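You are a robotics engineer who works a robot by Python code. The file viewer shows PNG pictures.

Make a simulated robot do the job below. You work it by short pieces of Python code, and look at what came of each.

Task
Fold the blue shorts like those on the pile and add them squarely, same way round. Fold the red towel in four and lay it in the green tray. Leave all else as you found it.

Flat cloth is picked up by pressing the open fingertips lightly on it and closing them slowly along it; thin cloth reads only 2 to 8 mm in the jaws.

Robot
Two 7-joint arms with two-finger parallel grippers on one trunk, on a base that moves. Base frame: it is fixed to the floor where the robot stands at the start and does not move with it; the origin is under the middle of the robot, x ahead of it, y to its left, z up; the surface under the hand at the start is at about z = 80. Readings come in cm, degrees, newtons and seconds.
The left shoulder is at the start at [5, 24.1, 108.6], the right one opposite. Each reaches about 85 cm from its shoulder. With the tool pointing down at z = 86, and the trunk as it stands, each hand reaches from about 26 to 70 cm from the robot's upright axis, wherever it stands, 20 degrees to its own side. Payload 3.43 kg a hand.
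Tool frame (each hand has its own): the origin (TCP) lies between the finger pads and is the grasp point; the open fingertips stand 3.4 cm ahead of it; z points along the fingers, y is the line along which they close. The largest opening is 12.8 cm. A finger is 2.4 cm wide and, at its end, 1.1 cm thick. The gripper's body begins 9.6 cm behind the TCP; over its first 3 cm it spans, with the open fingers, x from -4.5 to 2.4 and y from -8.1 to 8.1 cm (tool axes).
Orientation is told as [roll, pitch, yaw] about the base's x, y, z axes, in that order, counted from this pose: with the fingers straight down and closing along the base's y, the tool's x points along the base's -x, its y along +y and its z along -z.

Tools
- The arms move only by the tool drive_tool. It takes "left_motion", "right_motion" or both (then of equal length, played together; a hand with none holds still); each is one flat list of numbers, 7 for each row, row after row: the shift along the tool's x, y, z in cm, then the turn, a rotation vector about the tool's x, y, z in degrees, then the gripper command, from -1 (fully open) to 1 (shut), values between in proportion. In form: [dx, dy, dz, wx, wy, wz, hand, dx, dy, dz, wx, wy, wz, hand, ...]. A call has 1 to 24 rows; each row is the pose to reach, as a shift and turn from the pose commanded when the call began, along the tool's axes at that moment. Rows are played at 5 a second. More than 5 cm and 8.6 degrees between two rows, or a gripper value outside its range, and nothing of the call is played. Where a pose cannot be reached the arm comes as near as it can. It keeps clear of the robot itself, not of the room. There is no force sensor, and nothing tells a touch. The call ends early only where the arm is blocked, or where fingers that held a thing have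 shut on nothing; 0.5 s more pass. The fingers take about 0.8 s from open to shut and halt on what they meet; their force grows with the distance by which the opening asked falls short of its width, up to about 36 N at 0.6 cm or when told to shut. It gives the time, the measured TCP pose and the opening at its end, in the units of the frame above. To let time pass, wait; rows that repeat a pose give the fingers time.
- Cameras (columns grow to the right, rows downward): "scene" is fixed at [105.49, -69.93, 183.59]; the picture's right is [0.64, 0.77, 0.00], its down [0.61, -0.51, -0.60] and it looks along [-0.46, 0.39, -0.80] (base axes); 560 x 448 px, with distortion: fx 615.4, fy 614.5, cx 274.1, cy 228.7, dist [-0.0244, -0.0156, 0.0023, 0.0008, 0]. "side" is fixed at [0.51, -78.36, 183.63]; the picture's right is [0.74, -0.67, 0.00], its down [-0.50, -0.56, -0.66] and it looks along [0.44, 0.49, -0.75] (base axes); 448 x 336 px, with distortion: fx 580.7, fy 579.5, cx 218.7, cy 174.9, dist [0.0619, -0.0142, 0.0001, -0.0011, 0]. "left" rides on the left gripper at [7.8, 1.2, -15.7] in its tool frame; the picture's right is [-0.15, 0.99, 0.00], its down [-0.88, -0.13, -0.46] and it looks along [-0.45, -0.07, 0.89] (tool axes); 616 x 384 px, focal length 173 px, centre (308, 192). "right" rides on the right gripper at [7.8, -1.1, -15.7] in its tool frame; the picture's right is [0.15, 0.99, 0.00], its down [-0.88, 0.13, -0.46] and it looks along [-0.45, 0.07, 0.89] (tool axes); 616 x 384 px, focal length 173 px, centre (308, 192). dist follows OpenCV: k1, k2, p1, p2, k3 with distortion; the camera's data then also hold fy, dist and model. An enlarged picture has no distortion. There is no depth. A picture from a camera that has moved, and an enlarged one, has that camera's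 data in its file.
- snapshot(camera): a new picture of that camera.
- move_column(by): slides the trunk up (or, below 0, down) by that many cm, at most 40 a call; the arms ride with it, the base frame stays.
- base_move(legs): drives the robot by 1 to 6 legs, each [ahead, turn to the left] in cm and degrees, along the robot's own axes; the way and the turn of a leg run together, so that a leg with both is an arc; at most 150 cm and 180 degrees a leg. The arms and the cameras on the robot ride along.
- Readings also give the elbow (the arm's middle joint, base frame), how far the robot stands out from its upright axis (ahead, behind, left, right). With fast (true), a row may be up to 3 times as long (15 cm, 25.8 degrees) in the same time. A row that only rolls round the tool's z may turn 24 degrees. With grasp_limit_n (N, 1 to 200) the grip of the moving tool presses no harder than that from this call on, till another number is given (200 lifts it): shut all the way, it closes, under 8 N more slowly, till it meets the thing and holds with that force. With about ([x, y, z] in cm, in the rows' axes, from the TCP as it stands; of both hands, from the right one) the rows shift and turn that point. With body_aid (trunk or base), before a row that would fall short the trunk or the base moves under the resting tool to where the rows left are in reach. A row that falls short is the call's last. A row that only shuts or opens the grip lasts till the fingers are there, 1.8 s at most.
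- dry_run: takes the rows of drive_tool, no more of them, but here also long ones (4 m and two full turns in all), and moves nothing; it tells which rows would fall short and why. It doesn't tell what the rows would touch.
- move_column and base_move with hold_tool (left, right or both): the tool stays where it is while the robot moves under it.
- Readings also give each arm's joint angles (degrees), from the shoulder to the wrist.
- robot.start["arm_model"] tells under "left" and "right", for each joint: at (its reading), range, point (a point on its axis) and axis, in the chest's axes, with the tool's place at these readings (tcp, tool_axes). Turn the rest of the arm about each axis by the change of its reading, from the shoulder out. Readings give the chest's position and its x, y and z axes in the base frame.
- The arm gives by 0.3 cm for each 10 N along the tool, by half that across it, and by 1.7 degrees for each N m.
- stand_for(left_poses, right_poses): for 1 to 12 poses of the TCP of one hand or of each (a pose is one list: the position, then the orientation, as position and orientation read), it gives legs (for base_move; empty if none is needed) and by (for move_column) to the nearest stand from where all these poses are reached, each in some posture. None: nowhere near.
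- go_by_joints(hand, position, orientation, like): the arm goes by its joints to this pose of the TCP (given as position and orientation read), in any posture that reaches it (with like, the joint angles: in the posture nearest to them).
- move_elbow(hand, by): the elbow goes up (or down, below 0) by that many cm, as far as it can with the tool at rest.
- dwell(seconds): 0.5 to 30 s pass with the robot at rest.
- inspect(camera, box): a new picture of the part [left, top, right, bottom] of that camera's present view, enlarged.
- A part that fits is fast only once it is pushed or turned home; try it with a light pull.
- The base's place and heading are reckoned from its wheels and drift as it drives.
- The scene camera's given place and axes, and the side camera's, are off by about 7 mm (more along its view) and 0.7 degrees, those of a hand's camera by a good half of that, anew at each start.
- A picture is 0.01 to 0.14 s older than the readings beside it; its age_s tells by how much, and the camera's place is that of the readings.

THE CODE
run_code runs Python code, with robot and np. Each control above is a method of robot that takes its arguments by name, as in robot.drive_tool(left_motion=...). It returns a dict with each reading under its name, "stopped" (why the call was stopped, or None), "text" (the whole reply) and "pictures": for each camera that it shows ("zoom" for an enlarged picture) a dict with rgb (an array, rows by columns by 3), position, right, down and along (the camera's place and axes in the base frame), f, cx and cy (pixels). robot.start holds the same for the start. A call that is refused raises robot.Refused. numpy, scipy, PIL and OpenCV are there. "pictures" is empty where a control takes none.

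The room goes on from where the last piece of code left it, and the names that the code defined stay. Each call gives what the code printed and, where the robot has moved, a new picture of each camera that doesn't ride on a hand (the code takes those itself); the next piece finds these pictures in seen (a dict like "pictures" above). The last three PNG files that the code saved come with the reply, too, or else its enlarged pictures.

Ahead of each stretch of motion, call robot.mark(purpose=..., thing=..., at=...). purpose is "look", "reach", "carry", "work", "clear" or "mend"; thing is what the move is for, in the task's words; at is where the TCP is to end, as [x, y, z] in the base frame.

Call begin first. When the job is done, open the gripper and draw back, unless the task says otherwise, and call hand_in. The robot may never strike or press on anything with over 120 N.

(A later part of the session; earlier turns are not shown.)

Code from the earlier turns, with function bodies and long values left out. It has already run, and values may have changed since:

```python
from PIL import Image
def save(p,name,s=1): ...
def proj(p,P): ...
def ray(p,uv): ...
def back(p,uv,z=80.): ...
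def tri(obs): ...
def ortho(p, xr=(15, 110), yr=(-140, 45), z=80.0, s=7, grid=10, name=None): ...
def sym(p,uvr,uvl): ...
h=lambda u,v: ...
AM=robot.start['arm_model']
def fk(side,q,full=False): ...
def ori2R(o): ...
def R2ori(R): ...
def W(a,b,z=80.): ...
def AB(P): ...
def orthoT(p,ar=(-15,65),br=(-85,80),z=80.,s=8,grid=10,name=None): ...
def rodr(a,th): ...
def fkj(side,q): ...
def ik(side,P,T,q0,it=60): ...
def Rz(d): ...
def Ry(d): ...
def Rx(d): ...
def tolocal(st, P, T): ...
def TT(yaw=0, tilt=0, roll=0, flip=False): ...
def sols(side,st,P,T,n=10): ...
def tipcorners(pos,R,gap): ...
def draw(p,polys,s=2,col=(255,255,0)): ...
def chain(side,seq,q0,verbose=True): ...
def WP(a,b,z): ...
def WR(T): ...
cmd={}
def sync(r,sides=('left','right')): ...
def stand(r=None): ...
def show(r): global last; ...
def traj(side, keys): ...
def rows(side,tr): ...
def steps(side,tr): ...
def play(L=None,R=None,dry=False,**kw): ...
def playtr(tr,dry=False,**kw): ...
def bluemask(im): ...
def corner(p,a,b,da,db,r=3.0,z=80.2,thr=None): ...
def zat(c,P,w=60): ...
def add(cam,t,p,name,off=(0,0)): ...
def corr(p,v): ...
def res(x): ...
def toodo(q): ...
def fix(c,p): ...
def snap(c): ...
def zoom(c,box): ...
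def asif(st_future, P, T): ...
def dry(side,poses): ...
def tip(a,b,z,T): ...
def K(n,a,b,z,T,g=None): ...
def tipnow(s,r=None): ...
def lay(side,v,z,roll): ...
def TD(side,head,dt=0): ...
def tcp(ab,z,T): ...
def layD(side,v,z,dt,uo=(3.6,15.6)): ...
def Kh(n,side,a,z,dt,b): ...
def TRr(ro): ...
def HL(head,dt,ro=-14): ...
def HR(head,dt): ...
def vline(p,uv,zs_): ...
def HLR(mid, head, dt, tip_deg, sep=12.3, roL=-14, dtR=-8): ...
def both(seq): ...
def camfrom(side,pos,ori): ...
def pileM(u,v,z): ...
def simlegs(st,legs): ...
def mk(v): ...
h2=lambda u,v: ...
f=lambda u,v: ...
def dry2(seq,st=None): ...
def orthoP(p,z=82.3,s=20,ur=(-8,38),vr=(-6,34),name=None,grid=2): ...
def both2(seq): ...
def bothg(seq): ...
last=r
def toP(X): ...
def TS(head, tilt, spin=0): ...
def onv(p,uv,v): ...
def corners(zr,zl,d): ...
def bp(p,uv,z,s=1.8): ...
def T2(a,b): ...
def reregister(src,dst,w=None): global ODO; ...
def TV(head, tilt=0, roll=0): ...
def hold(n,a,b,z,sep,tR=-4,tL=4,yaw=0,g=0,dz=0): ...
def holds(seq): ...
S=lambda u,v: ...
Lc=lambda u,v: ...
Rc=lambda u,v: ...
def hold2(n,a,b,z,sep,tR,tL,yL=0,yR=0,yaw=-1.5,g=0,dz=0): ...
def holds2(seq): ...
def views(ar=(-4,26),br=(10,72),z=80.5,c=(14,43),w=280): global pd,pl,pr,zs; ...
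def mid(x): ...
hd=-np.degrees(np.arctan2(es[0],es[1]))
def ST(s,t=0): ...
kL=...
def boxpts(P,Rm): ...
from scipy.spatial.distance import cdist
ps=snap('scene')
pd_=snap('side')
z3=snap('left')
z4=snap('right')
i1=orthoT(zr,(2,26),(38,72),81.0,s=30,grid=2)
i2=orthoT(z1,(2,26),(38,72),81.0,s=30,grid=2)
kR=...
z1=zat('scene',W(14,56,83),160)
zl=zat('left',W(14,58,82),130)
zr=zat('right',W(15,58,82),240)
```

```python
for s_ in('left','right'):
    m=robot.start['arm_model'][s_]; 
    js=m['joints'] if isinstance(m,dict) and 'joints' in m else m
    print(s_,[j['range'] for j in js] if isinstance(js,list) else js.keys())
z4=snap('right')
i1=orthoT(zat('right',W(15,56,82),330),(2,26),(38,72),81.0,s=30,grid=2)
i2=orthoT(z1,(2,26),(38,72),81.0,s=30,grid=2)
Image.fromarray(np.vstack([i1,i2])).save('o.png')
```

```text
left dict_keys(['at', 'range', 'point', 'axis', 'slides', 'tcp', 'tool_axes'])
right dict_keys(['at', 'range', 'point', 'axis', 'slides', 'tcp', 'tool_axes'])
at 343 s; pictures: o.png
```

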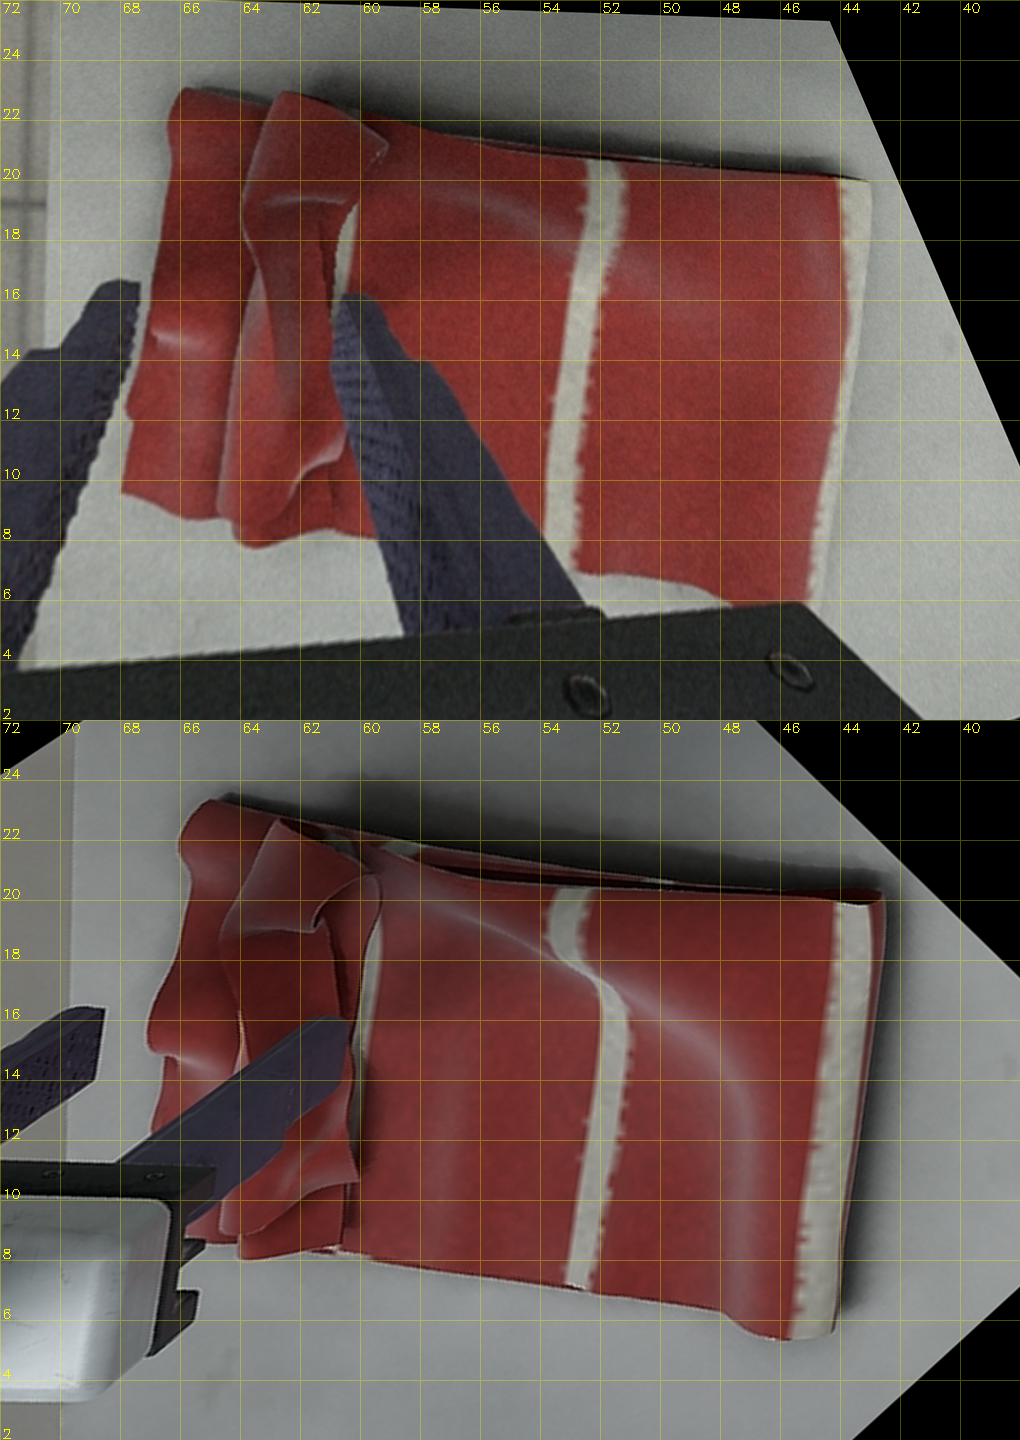

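```python
print(AM['right']['range'])
st=stand(); print(st, robot.start.get('chest_position', None))
qR=[84.5,-1.2,-107.6,68.8,-87.1,56.1,83.4]; qL=[82.7,47.0,-96.8,64.0,-56.1,76.7,-4.0]
def TA(head,fwd=0,side=0,yaw=0):
    # jaws along a; head=+90/-90 camera side; fwd: fingers point to +a; side>0: fingers point to +b
    return Rz(yaw)@Ry(-fwd)@Rx(side)@TV(head)
def tcpT(a,b,z,T): return np.array([a,b,z])-3.4*T[:,2]
print(TA(90,30)[:,2],TA(90,0,20)[:,2])
for hR in(-90,90):
    seq=[(20,47,81,TA(hR,0,0,-7)),(24,45,96,TA(hR,20,0,-5)),(50.5,42,92,TA(hR,52,0,-1.5)),(45,42,86,TA(hR,40,0,-1.5)),(39.5,42,81.5,TA(hR,25,0,-1.5))]
    chain('right',[(st,tcpT(a,b,z,T),T) for a,b,z,T in seq],qR)
for hL in(90,):
    seq=[(22,63,81,TA(hL,0,0,-7)),(25,61,96,TA(hL,20,0,-5)),(51,58,92,TA(hL,52,0,-1.5)),(45,58,86,TA(hL,40,0,-1.5)),(40,58,81.5,TA(hL,25,0,-1.5))]
    chain('left',[(st,tcpT(a,b,z,T),T) for a,b,z,T in seq],qL)
```

```text
[[-66.0, 170.0], [-23.0, 147.0], [-147.0, 147.0], [2.0, 144.0], [-164.0, 164.0], [-115.0, 115.0], [-172.0, 172.0]]
(np.float64(-31.388701339408737), np.float64(47.27754993890228), 4.6, 122.73) None
[ 0.5        0.        -0.8660254] [ 0.          0.34202014 -0.93969262]
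right 4.6 [20. 47. 84.] loc [ 51.  -4. -38.] err 0.0 [  87.    9. -115.   70.  -84.   66.  162.] elb [ 36. -27.  -2.] wr [ 51.  -4. -15.] d 52.3
right 4.6 [23. 45. 99.] loc [ 54.  -7. -24.] err 0.1 [ 128.   -1. -145.   92.  -64.   41.  170.] elb [ 30. -22.  18.] wr [46. -5. -1.] d 45.2
right 4.6 [48. 42. 94.] loc [ 79. -12. -29.] err 0.4 [  92.   -4. -145.   38. -102.   30.  170.] elb [ 36. -21.  -1.] wr [ 60. -10. -14.] d 59.0
right 4.6 [43. 42. 89.] loc [ 74. -11. -34.] err 0.0 [  92.   -1. -143.   46.  -95.   33.  165.] elb [ 36. -22.  -1.] wr [ 58. -10. -16.] d 57.7
right 4.6 [38. 42. 85.] loc [ 69. -11. -38.] err 0.0 [  88.    1. -134.   43.  -80.   43.  145.] elb [ 36. -23.  -3.] wr [ 59. -10. -17.] d 58.2
right 4.6 [20. 47. 84.] loc [ 51.  -4. -38.] err 0.0 [  85.   10. -111.   70.  -87.   68.  -18.] elb [ 36. -28.  -4.] wr [ 51.  -4. -15.] d 52.3
right 4.6 [23. 45. 99.] loc [ 54.  -7. -24.] err 0.0 [ 104.   18. -110.   92.  -98.   71.   -4.] elb [ 34. -32.   7.] wr [46. -5. -1.] d 45.1
right 4.6 [48. 42. 94.] loc [ 79. -12. -29.] err 0.0 [  85.    3. -119.   40. -126.   38.  -13.] elb [ 36. -24.  -3.] wr [ 60. -10. -14.] d 58.6
right 4.6 [43. 42. 89.] loc [ 74. -11. -34.] err 0.0 [  84.    6. -117.   46. -116.   43.  -20.] elb [ 36. -25.  -4.] wr [ 58. -10. -16.] d 57.7
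right 4.6 [38. 42. 85.] loc [ 69. -11. -38.] err 0.0 [  81.    5. -112.   43. -101.   51.  -35.] elb [ 36. -25.  -6.] wr [ 59. -10. -17.] d 58.2
left 4.6 [22. 63. 84.] loc [ 54.  11. -38.] err 0.0 [  90.   15. -120.   67.  -77.   62.  127.] elb [35. 30. -1.] wr [ 54.  11. -15.] d 53.2
left 4.6 [24. 61. 99.] loc [ 56.   9. -24.] err 0.0 [ 110.   23. -120.   92.  -90.   57.  150.] elb [33. 34.  9.] wr [48. 11. -1.] d 45.3
left 4.6 [48. 58. 94.] loc [ 80.   4. -29.] err 0.1 [  78.  -14. -114.    7.  -97.   27.  124.] elb [34. 15. -7.] wr [ 62.   6. -14.] d 61.1
left 4.6 [43. 58. 89.] loc [ 75.   5. -34.] err 0.0 [  82.   -4. -119.   32. -101.   36.  138.] elb [35. 20. -5.] wr [ 60.   6. -16.] d 59.7
left 4.6 [39. 58. 85.] loc [ 71.   5. -38.] err 0.0 [  77.   -9. -111.   19.  -88.   49.  117.] elb [34. 18. -8.] wr [ 61.   6. -17.] d 60.8
at 343 s; pictures: none, as the robot has not moved
```

```python
def dry2(Ls,Rs):
    a={}
    for side,ps in(('left',Ls),('right',Rs)):
        if ps: a[side+'_motion']=rows(side,[tip(*p)+(cmd[side][2],) for p in ps])
    r=robot.dry_run(**a); print(r['text']); return r
for sd in(0,4,8):
    print('--- side',sd)
    Rs=[(17,55,90,TV(-45,0,-5)),(19,46.5,86,TA(-90,-3,sd,0)),(19,46.5,80.3,TA(-90,-3,sd,0)),(19,46.5,80.3,TA(-90,-3,sd,0)),(19,46.5,80.3,TA(-90,-3,sd,0)),(19,46.5,80.3,TA(-90,-3,sd,0))]
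    Ls=[(19,76,90,TV(35,0,20)),(16,66,89,TA(90,0,-20,-7)),(16,58.3,86,TA(90,0,-25,-7)),(16,58.3,80.9,TA(90,0,-25,-7)),(17,70,81.5,TA(90,0,-15,-7)),(21,64.5,80.3,TA(90,-3,-sd,-7))]
    dry2(Ls,Rs)
zw=zat('side',last['right_tcp_position'] if 'right_tcp_position' in last else W(16,58,103),110) if False else zat('side',W(16,57,102),110); save(zw,'b.png',2)
zw2=zat('scene',W(16,57,102),130); save(zw2,'a.png',2)
```

```text
--- side 0
every row is in reach
--- side 4
every row is in reach
--- side 8
every row is in reach
at 343 s; pictures: scene, side, b.png, a.png
```

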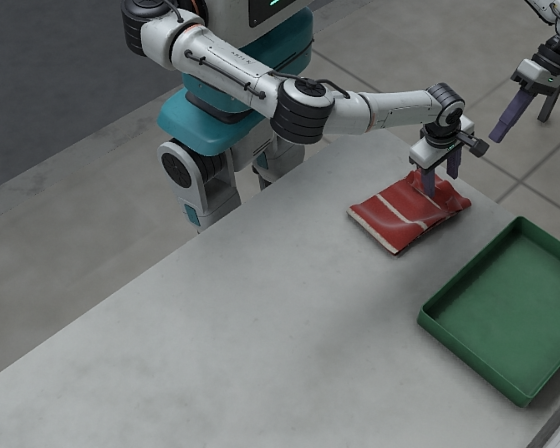

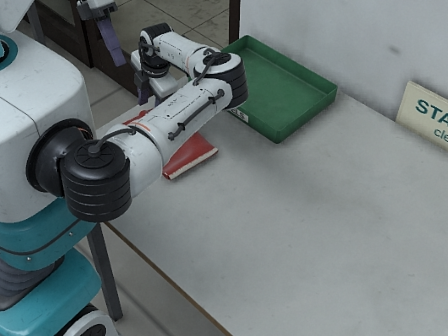

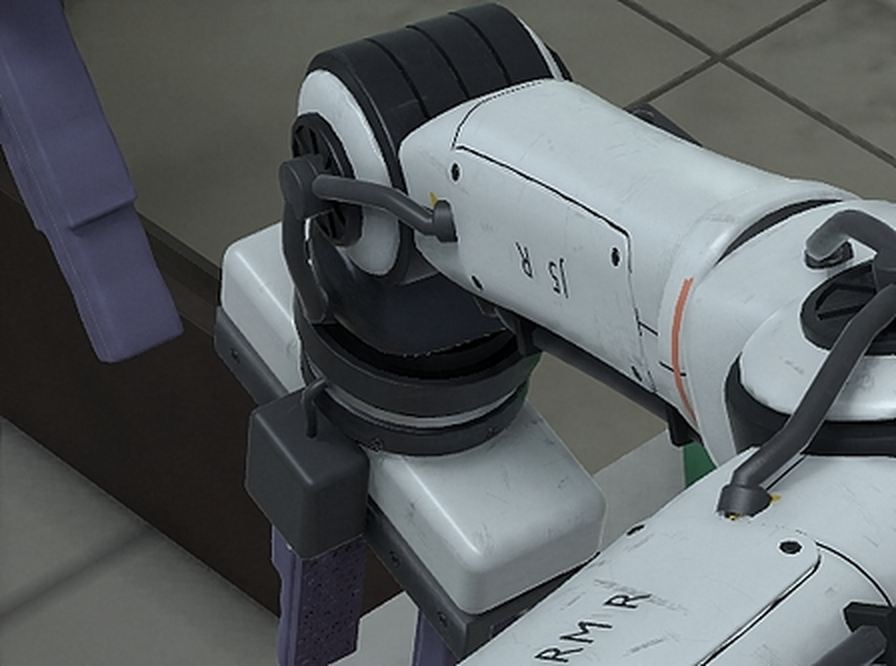

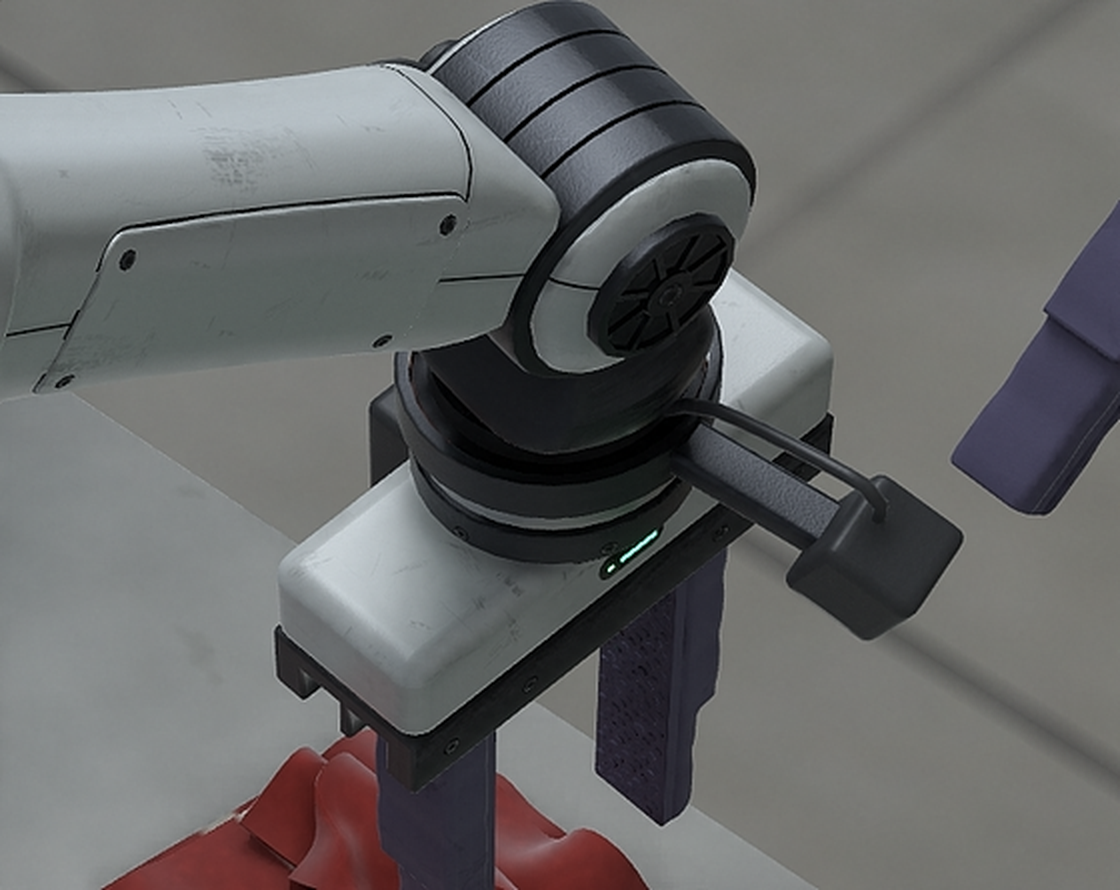

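```python
TRg=TA(-90,-1,0,0); TLr=TA(90,0,-15,-7)
kR=[K(2,16.3,62.0,87.2,TV(hd-5,0,-14),5.5),K(6,18.2,50.5,88.0,TV(-57,0,-4),4.4),K(4,19.1,46.6,85.0,TRg,3.8),K(3,19.1,46.5,81.2,TRg,3.8),K(2,19.1,46.5,80.3,TRg,3.8)]
kL=[K(2,19.0,76.0,90.0,TV(hd+6,0,30),0.6),K(7,17.3,68.5,89.6,TA(52,0,-22,-7),4.0),K(5,15.7,59.5,88.2,TLr,6.5),K(3,15.5,57.0,86.0,TLr,6.5)]
r=play(L=kL,R=kR,dry=True)
def boxpts(P,Rm):
    pts=[]
    for z in np.arange(-28,3.5,1.5):
        if z>-9.6: xs=(-1.2,1.2); ys=(-4,0,4)
        elif z>-15: xs=(-2.4,0,2.4); ys=np.linspace(-8.1,8.1,7); pts+=[(-4.7,y,z) for y in(-2,2)]
        else: xs=(-4.5,0,4.5); ys=(-4.5,0,4.5)
        pts+= [(x,y,z) for x in xs for y in ys]
    pts+=[(x,y,z) for x in(6,10) for y in(-3,3) for z in(-18.5,-14.5)]
    return P+np.array(pts)@Rm.T
def clear(kL,kR):
    tl=traj('left',kL) if kL else [cmd['left']]; tr_=traj('right',kR) if kR else [cmd['right']]
    n=max(len(tl),len(tr_)); tl+= [tl[-1]]*(n-len(tl)); tr_+=[tr_[-1]]*(n-len(tr_))
    print([float(round(cdist(boxpts(a[0],a[1]),boxpts(b[0],b[1])).min(),1)) for a,b in zip(tl,tr_)])
clear(kL,kR)
```

```text
rows 17 {'left': (np.float64(2.2), np.float64(7.7)), 'right': (np.float64(2.3), np.float64(8.3))}
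every row is in reach
[8.5, 8.4, 8.8, 9.4, 9.9, 10.7, 11.3, 11.7, 12.4, 12.1, 11.6, 10.6, 8.6, 7.3, 6.5, 5.7, 4.9]
at 343 s; pictures: scene, side
```

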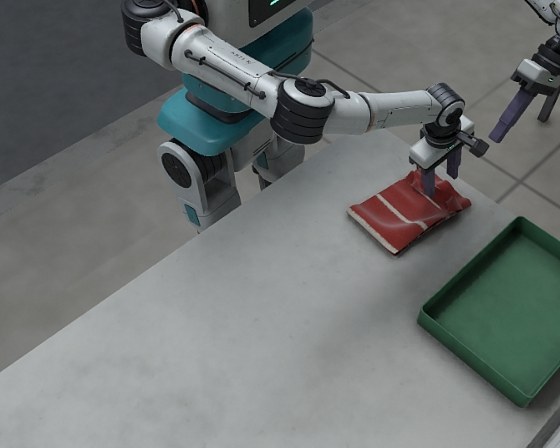

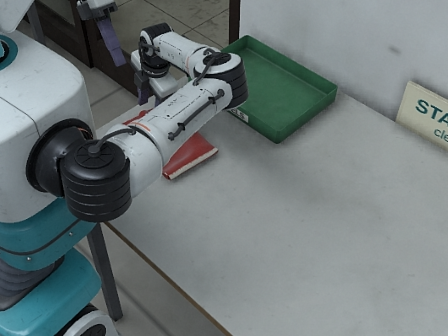

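```python
robot.mark(purpose='reach',thing='red towel',at=[float(v) for v in kR[-1][1]])
r=play(L=kL,R=kR)
z1=zat('scene',W(15,55,84),190); save(z1,'a.png',2)
zl=zat('left',W(15,60,82),260); save(zl,'c.png',2)
zr=zat('right',W(17,48,81),240); save(zr,'b.png',2)
print(tipnow('left'),tipnow('right'))
```

```text
rows 17 {'left': (np.float64(2.2), np.float64(7.7)), 'right': (np.float64(2.3), np.float64(8.3))}
t 346.6 stopped None stand [-31.4  47.3   4.6 122.6]
  left ab [15.58 57.85 89.23] ori [0.1, -14.9, -94.2] gap 6.51 q [94.8, 25.0, -116.5, 88.0, -72.5, 55.0, 132.8] err [-0.03 -0.02 -0.05]
  right ab [19.23 46.5  83.82] ori [1.0, 0.0, 92.9] gap 3.91 q [88.1, 9.3, -117.5, 71.2, -81.2, 63.5, 155.0] err [0.07 0.   0.12]
[15.48 56.99 85.94] [19.17 46.5  80.42]
at 347 s; pictures: scene, side, a.png, c.png, b.png
```

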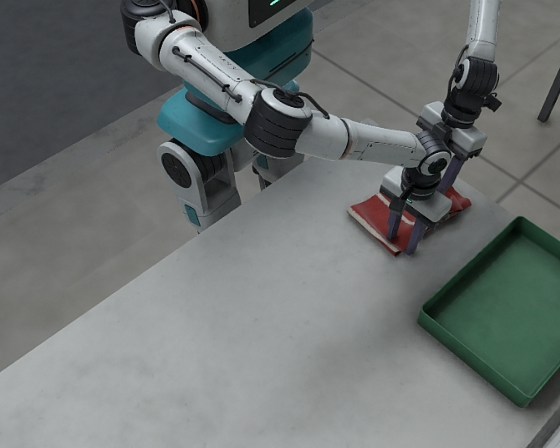

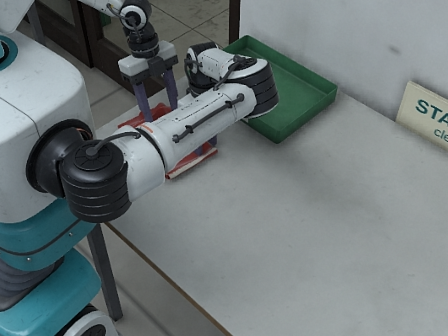

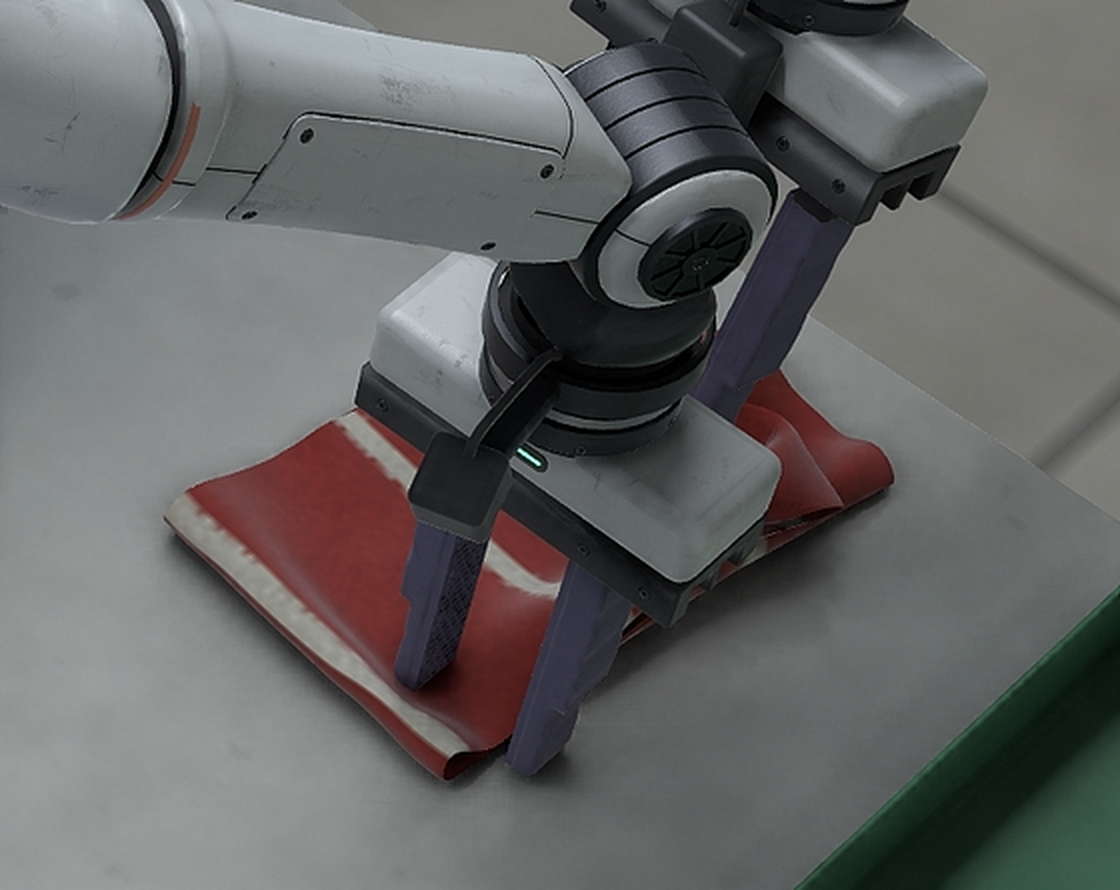

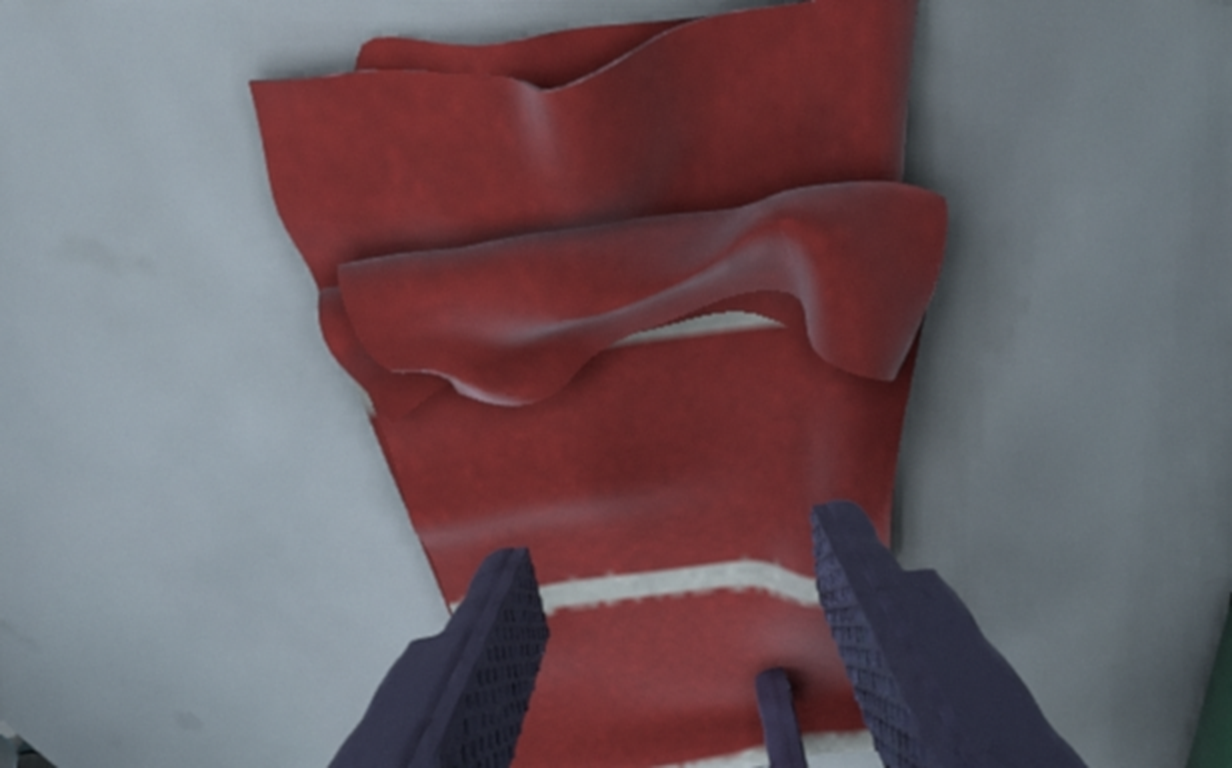

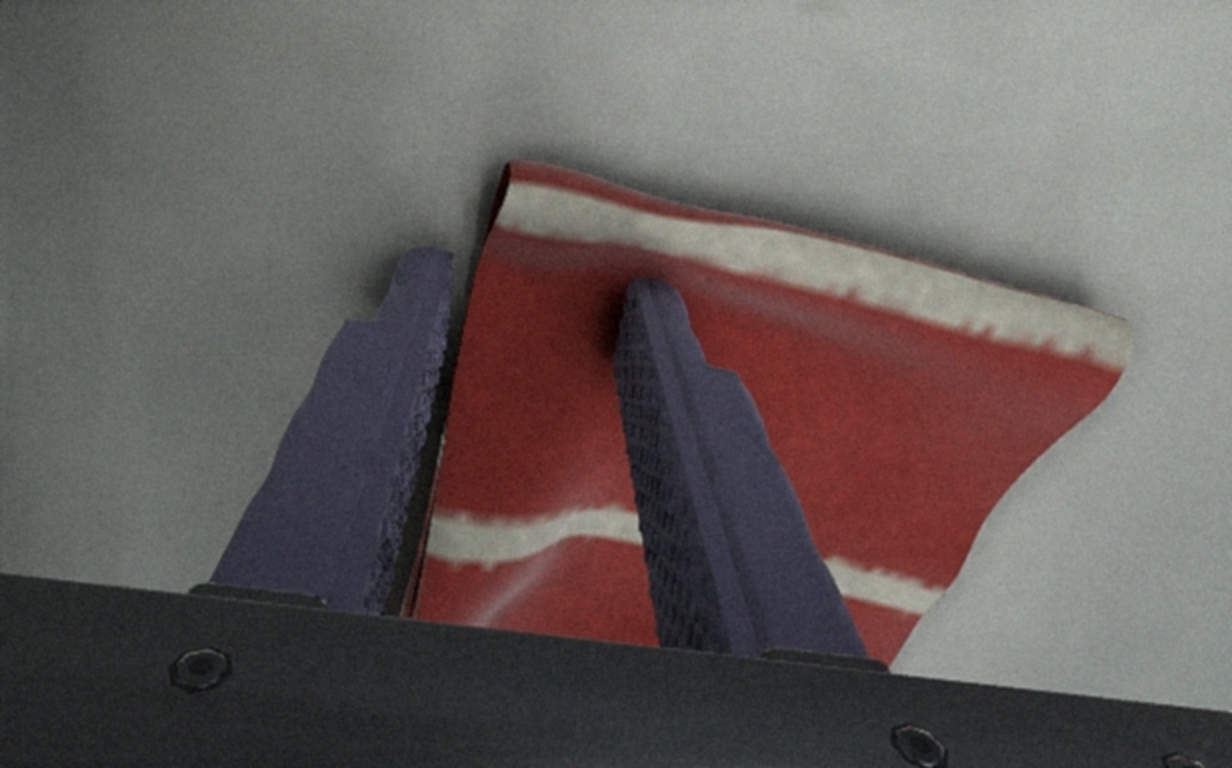

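```python
kL=[K(3,15.5,57.2,81.6,TLr,6.5),K(2,15.7,59.3,81.25,TA(90,0,-12,-7),6.5),K(4,16.35,64.6,81.35,TA(90,0,-3,-7),6.5)]
clear(kL,None)
robot.mark(purpose='work',thing='red towel',at=[float(v) for v in kL[-1][1]])
r=play(L=kL)
z1=zat('scene',W(16,62,83),130); save(z1,'a.png',2)
zl=zat('left',W(15,63,82),260); save(zl,'c.png',2)
z2=zat('side',W(15,62,82),110); save(z2,'b.png',2)
print(tipnow('left'),tipnow('right'))
```

```text
[4.5, 4.6, 4.7, 5.2, 6.1, 6.7, 7.5, 8.3, 9.2]
rows 9 {'left': (np.float64(2.1), np.float64(2.3))}
t 348.8 stopped None stand [-31.4  47.3   4.6 122.7]
  left ab [16.36 64.8  84.77] ori [-0.1, -3.1, -94.1] gap 6.51 q [94.8, 24.2, -124.6, 85.3, -79.1, 55.9, 133.9] err [-0.01  0.03  0.02]
  right ab [19.17 46.51 83.79] ori [1.1, 0.0, 92.9] gap 3.93 q [88.1, 9.3, -117.5, 71.2, -81.2, 63.6, 155.0] err [0.01 0.01 0.09]
[16.34 64.62 81.37] [19.11 46.51 80.39]
at 349 s; pictures: scene, side, a.png, c.png, b.png
```

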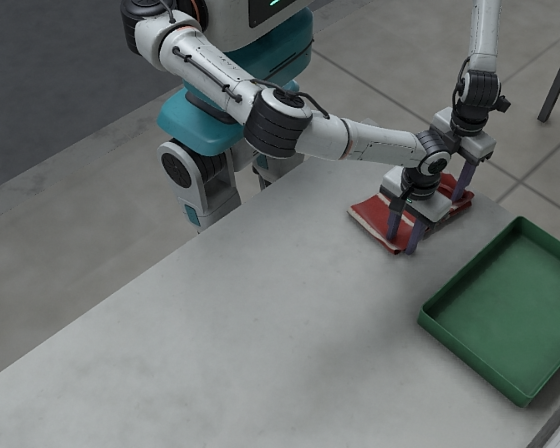

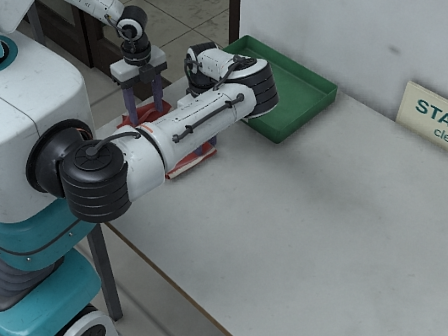

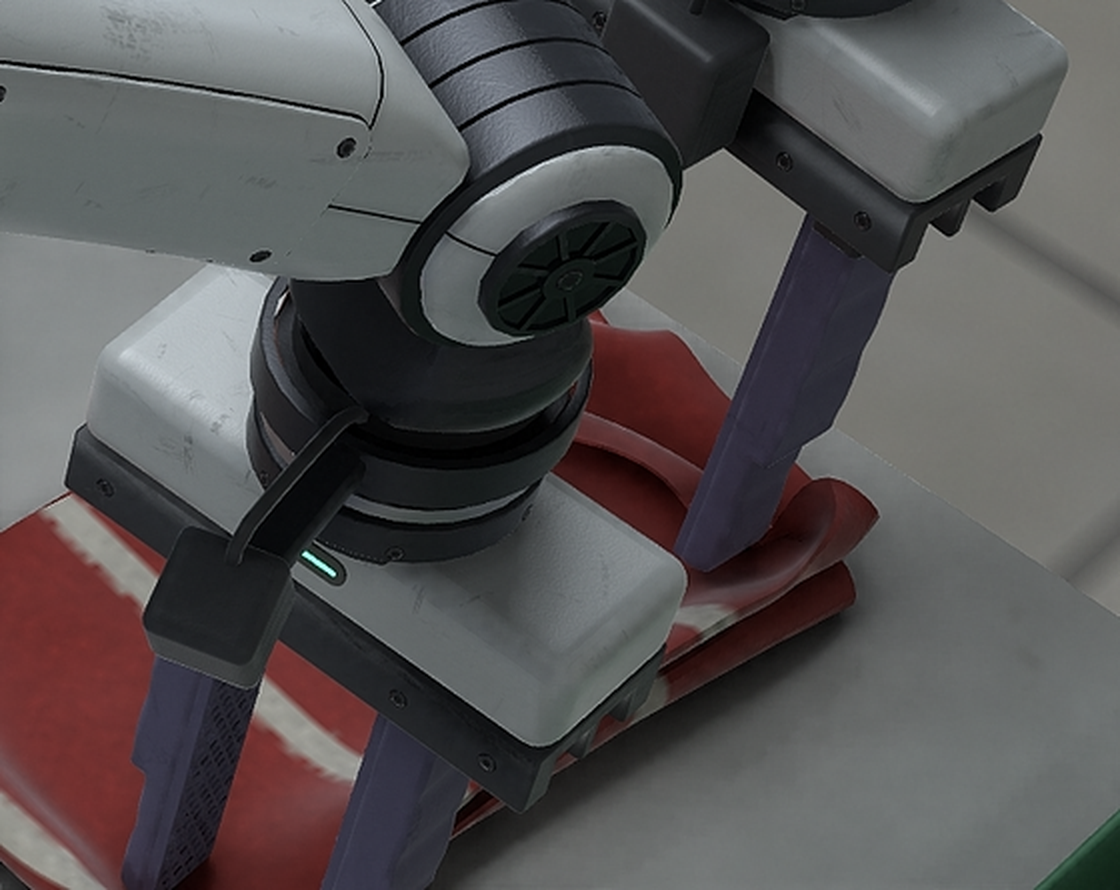

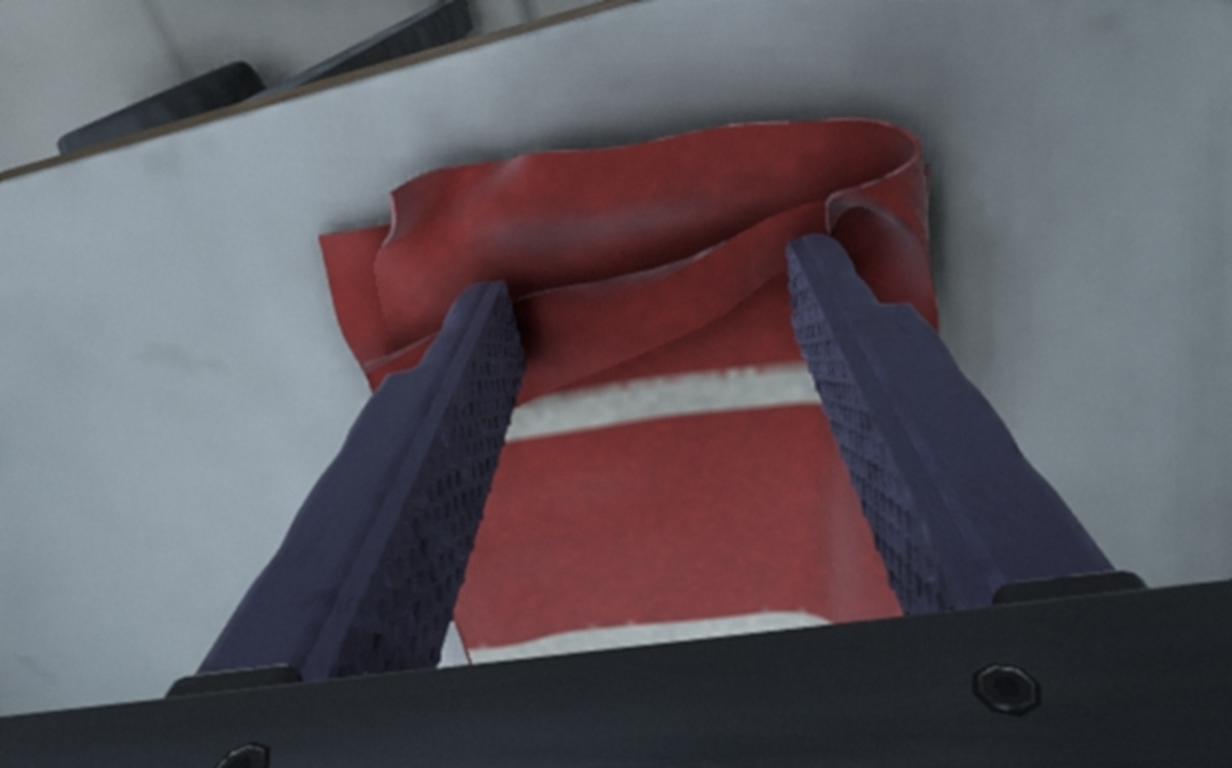

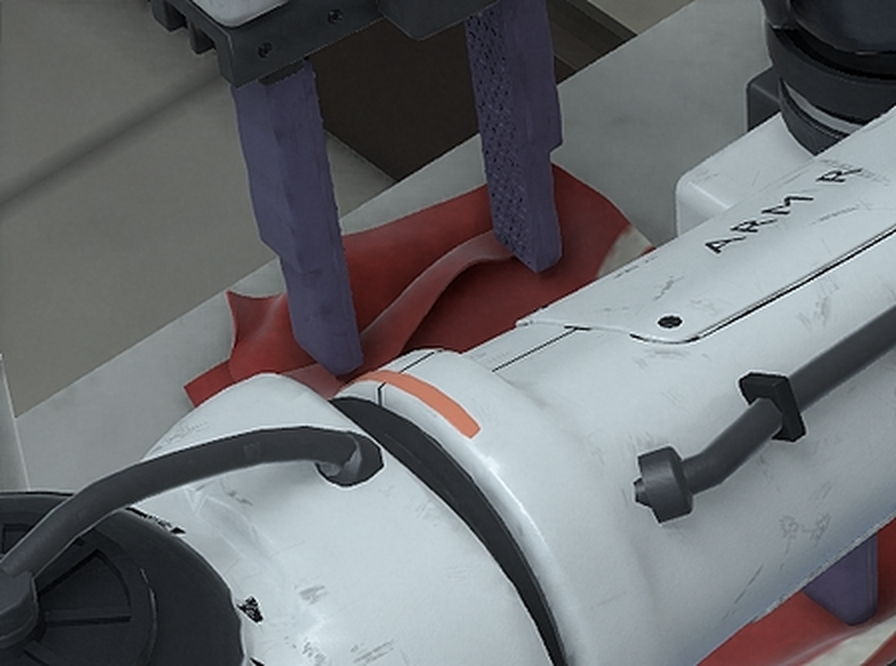

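```python
kL=[K(1,16.45,65.4,81.0,TA(90,0,-2,-7),6.5),K(3,16.85,68.8,81.0,TA(90,0,0,-7),6.5),K(2,17.0,69.6,84.0,TA(90,0,0,-7),6.5),K(2,17.0,66.5,86.0,TA(90,0,-3,-7),6.5)]
robot.mark(purpose='work',thing='red towel',at=[float(v) for v in kL[1][1]])
r=play(L=kL)
z1=zat('scene',W(16,62,83),130); save(z1,'a.png',2)
zl=zat('left',W(15,63,82),240); save(zl,'c.png',2)
z2=zat('side',W(15,62,82),110); save(z2,'b.png',2)
print(tipnow('left'),tipnow('right'))
```

```text
rows 8 {'left': (np.float64(2.2), np.float64(1.5))}
t 351.1 stopped None stand [-31.4  47.3   4.6 122.7]
  left ab [16.97 66.69 89.38] ori [0.0, -2.9, -94.1] gap 6.51 q [100.5, 27.7, -123.9, 87.8, -75.8, 59.9, 131.1] err [-0.05  0.01 -0.02]
  right ab [19.17 46.52 83.78] ori [1.1, 0.0, 92.9] gap 3.93 q [88.0, 9.3, -117.5, 71.2, -81.2, 63.5, 155.0] err [0.01 0.02 0.08]
[16.95 66.52 85.98] [19.11 46.52 80.38]
at 351 s; pictures: scene, side, a.png, c.png, b.png
```

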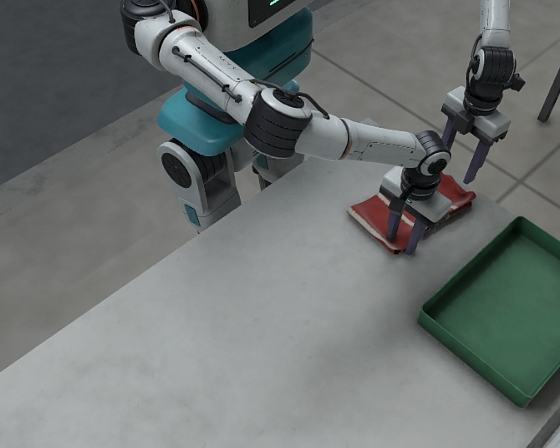

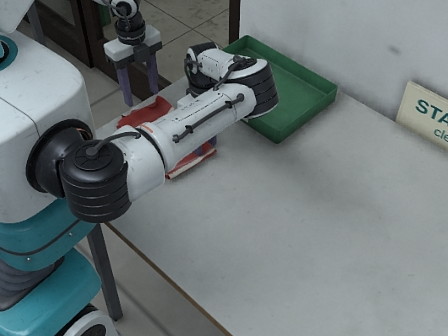

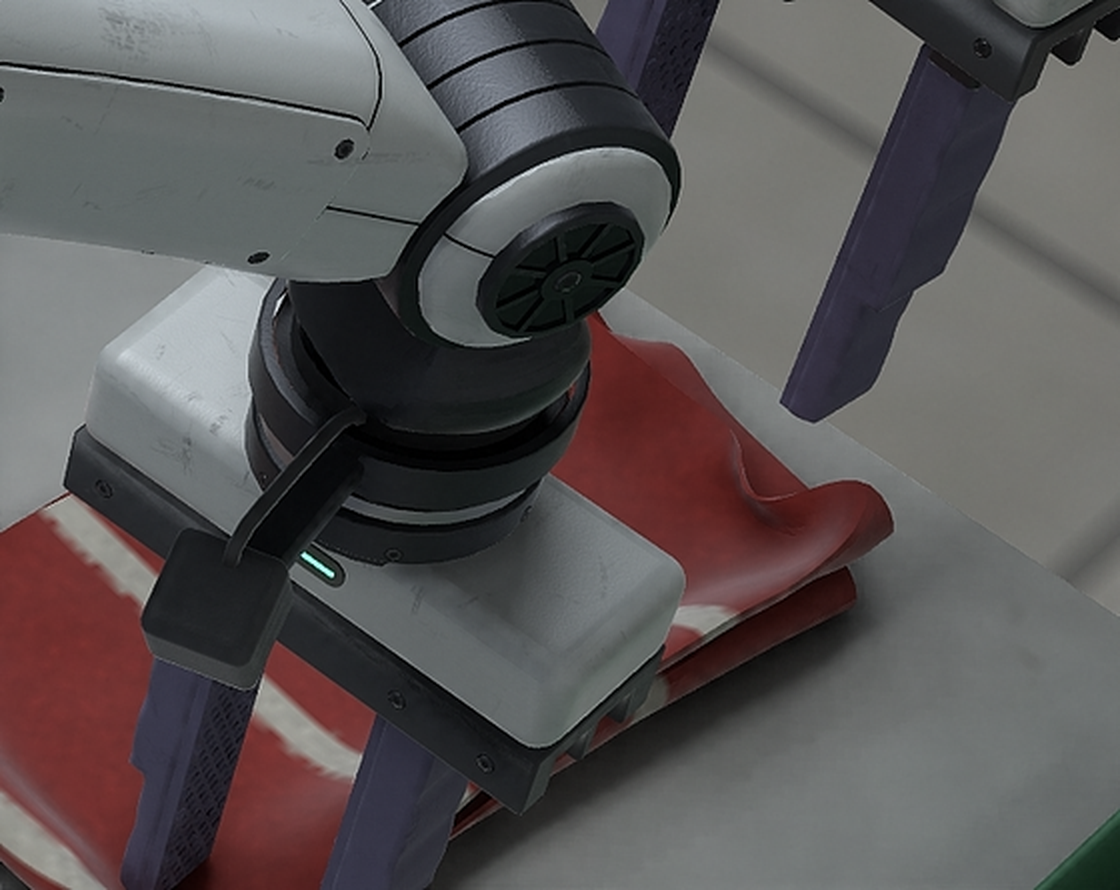

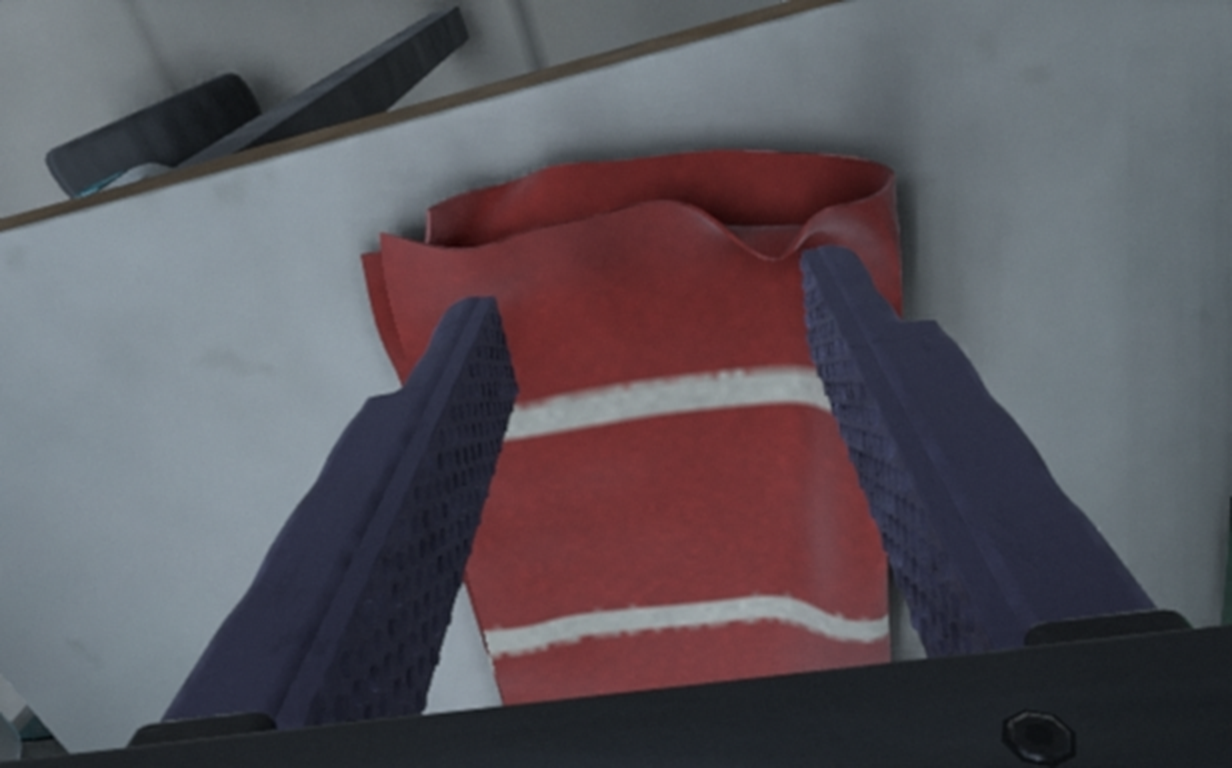

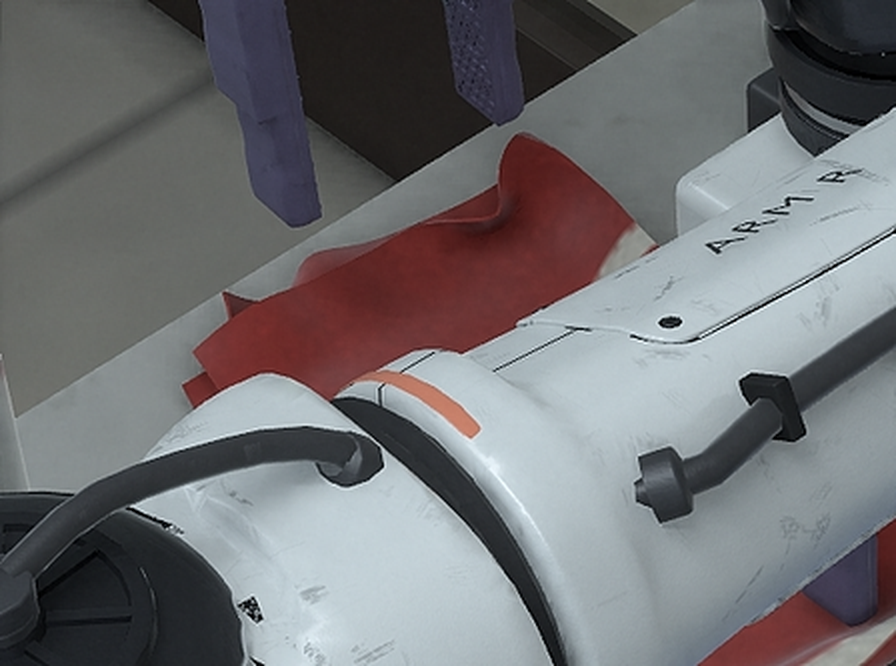

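```python
zl=zat('left',W(17,62,82),300)
i1=orthoT(zl,(4,27),(46,72),81.5,s=30,grid=2)
i2=orthoT(z1,(4,27),(46,72),81.5,s=30,grid=2)
Image.fromarray(np.vstack([i1,i2])).save('o.png')
print(AB(zl['position']))
zt=zat('scene',W(44,50,82),230); zt2=zat('side',W(44,50,82),220)
Image.fromarray(np.vstack([orthoT(zt,(28,60),(30,72),85,s=20,grid=2),orthoT(zt2,(28,60),(30,72),85,s=20,grid=2)])).save('t.png')
pl=snap('left'); save(pl,'c.png',2)
```

```text
[ 18.9867246   74.46755094 103.65249432]
at 351 s; pictures: o.png, t.png, c.png
```

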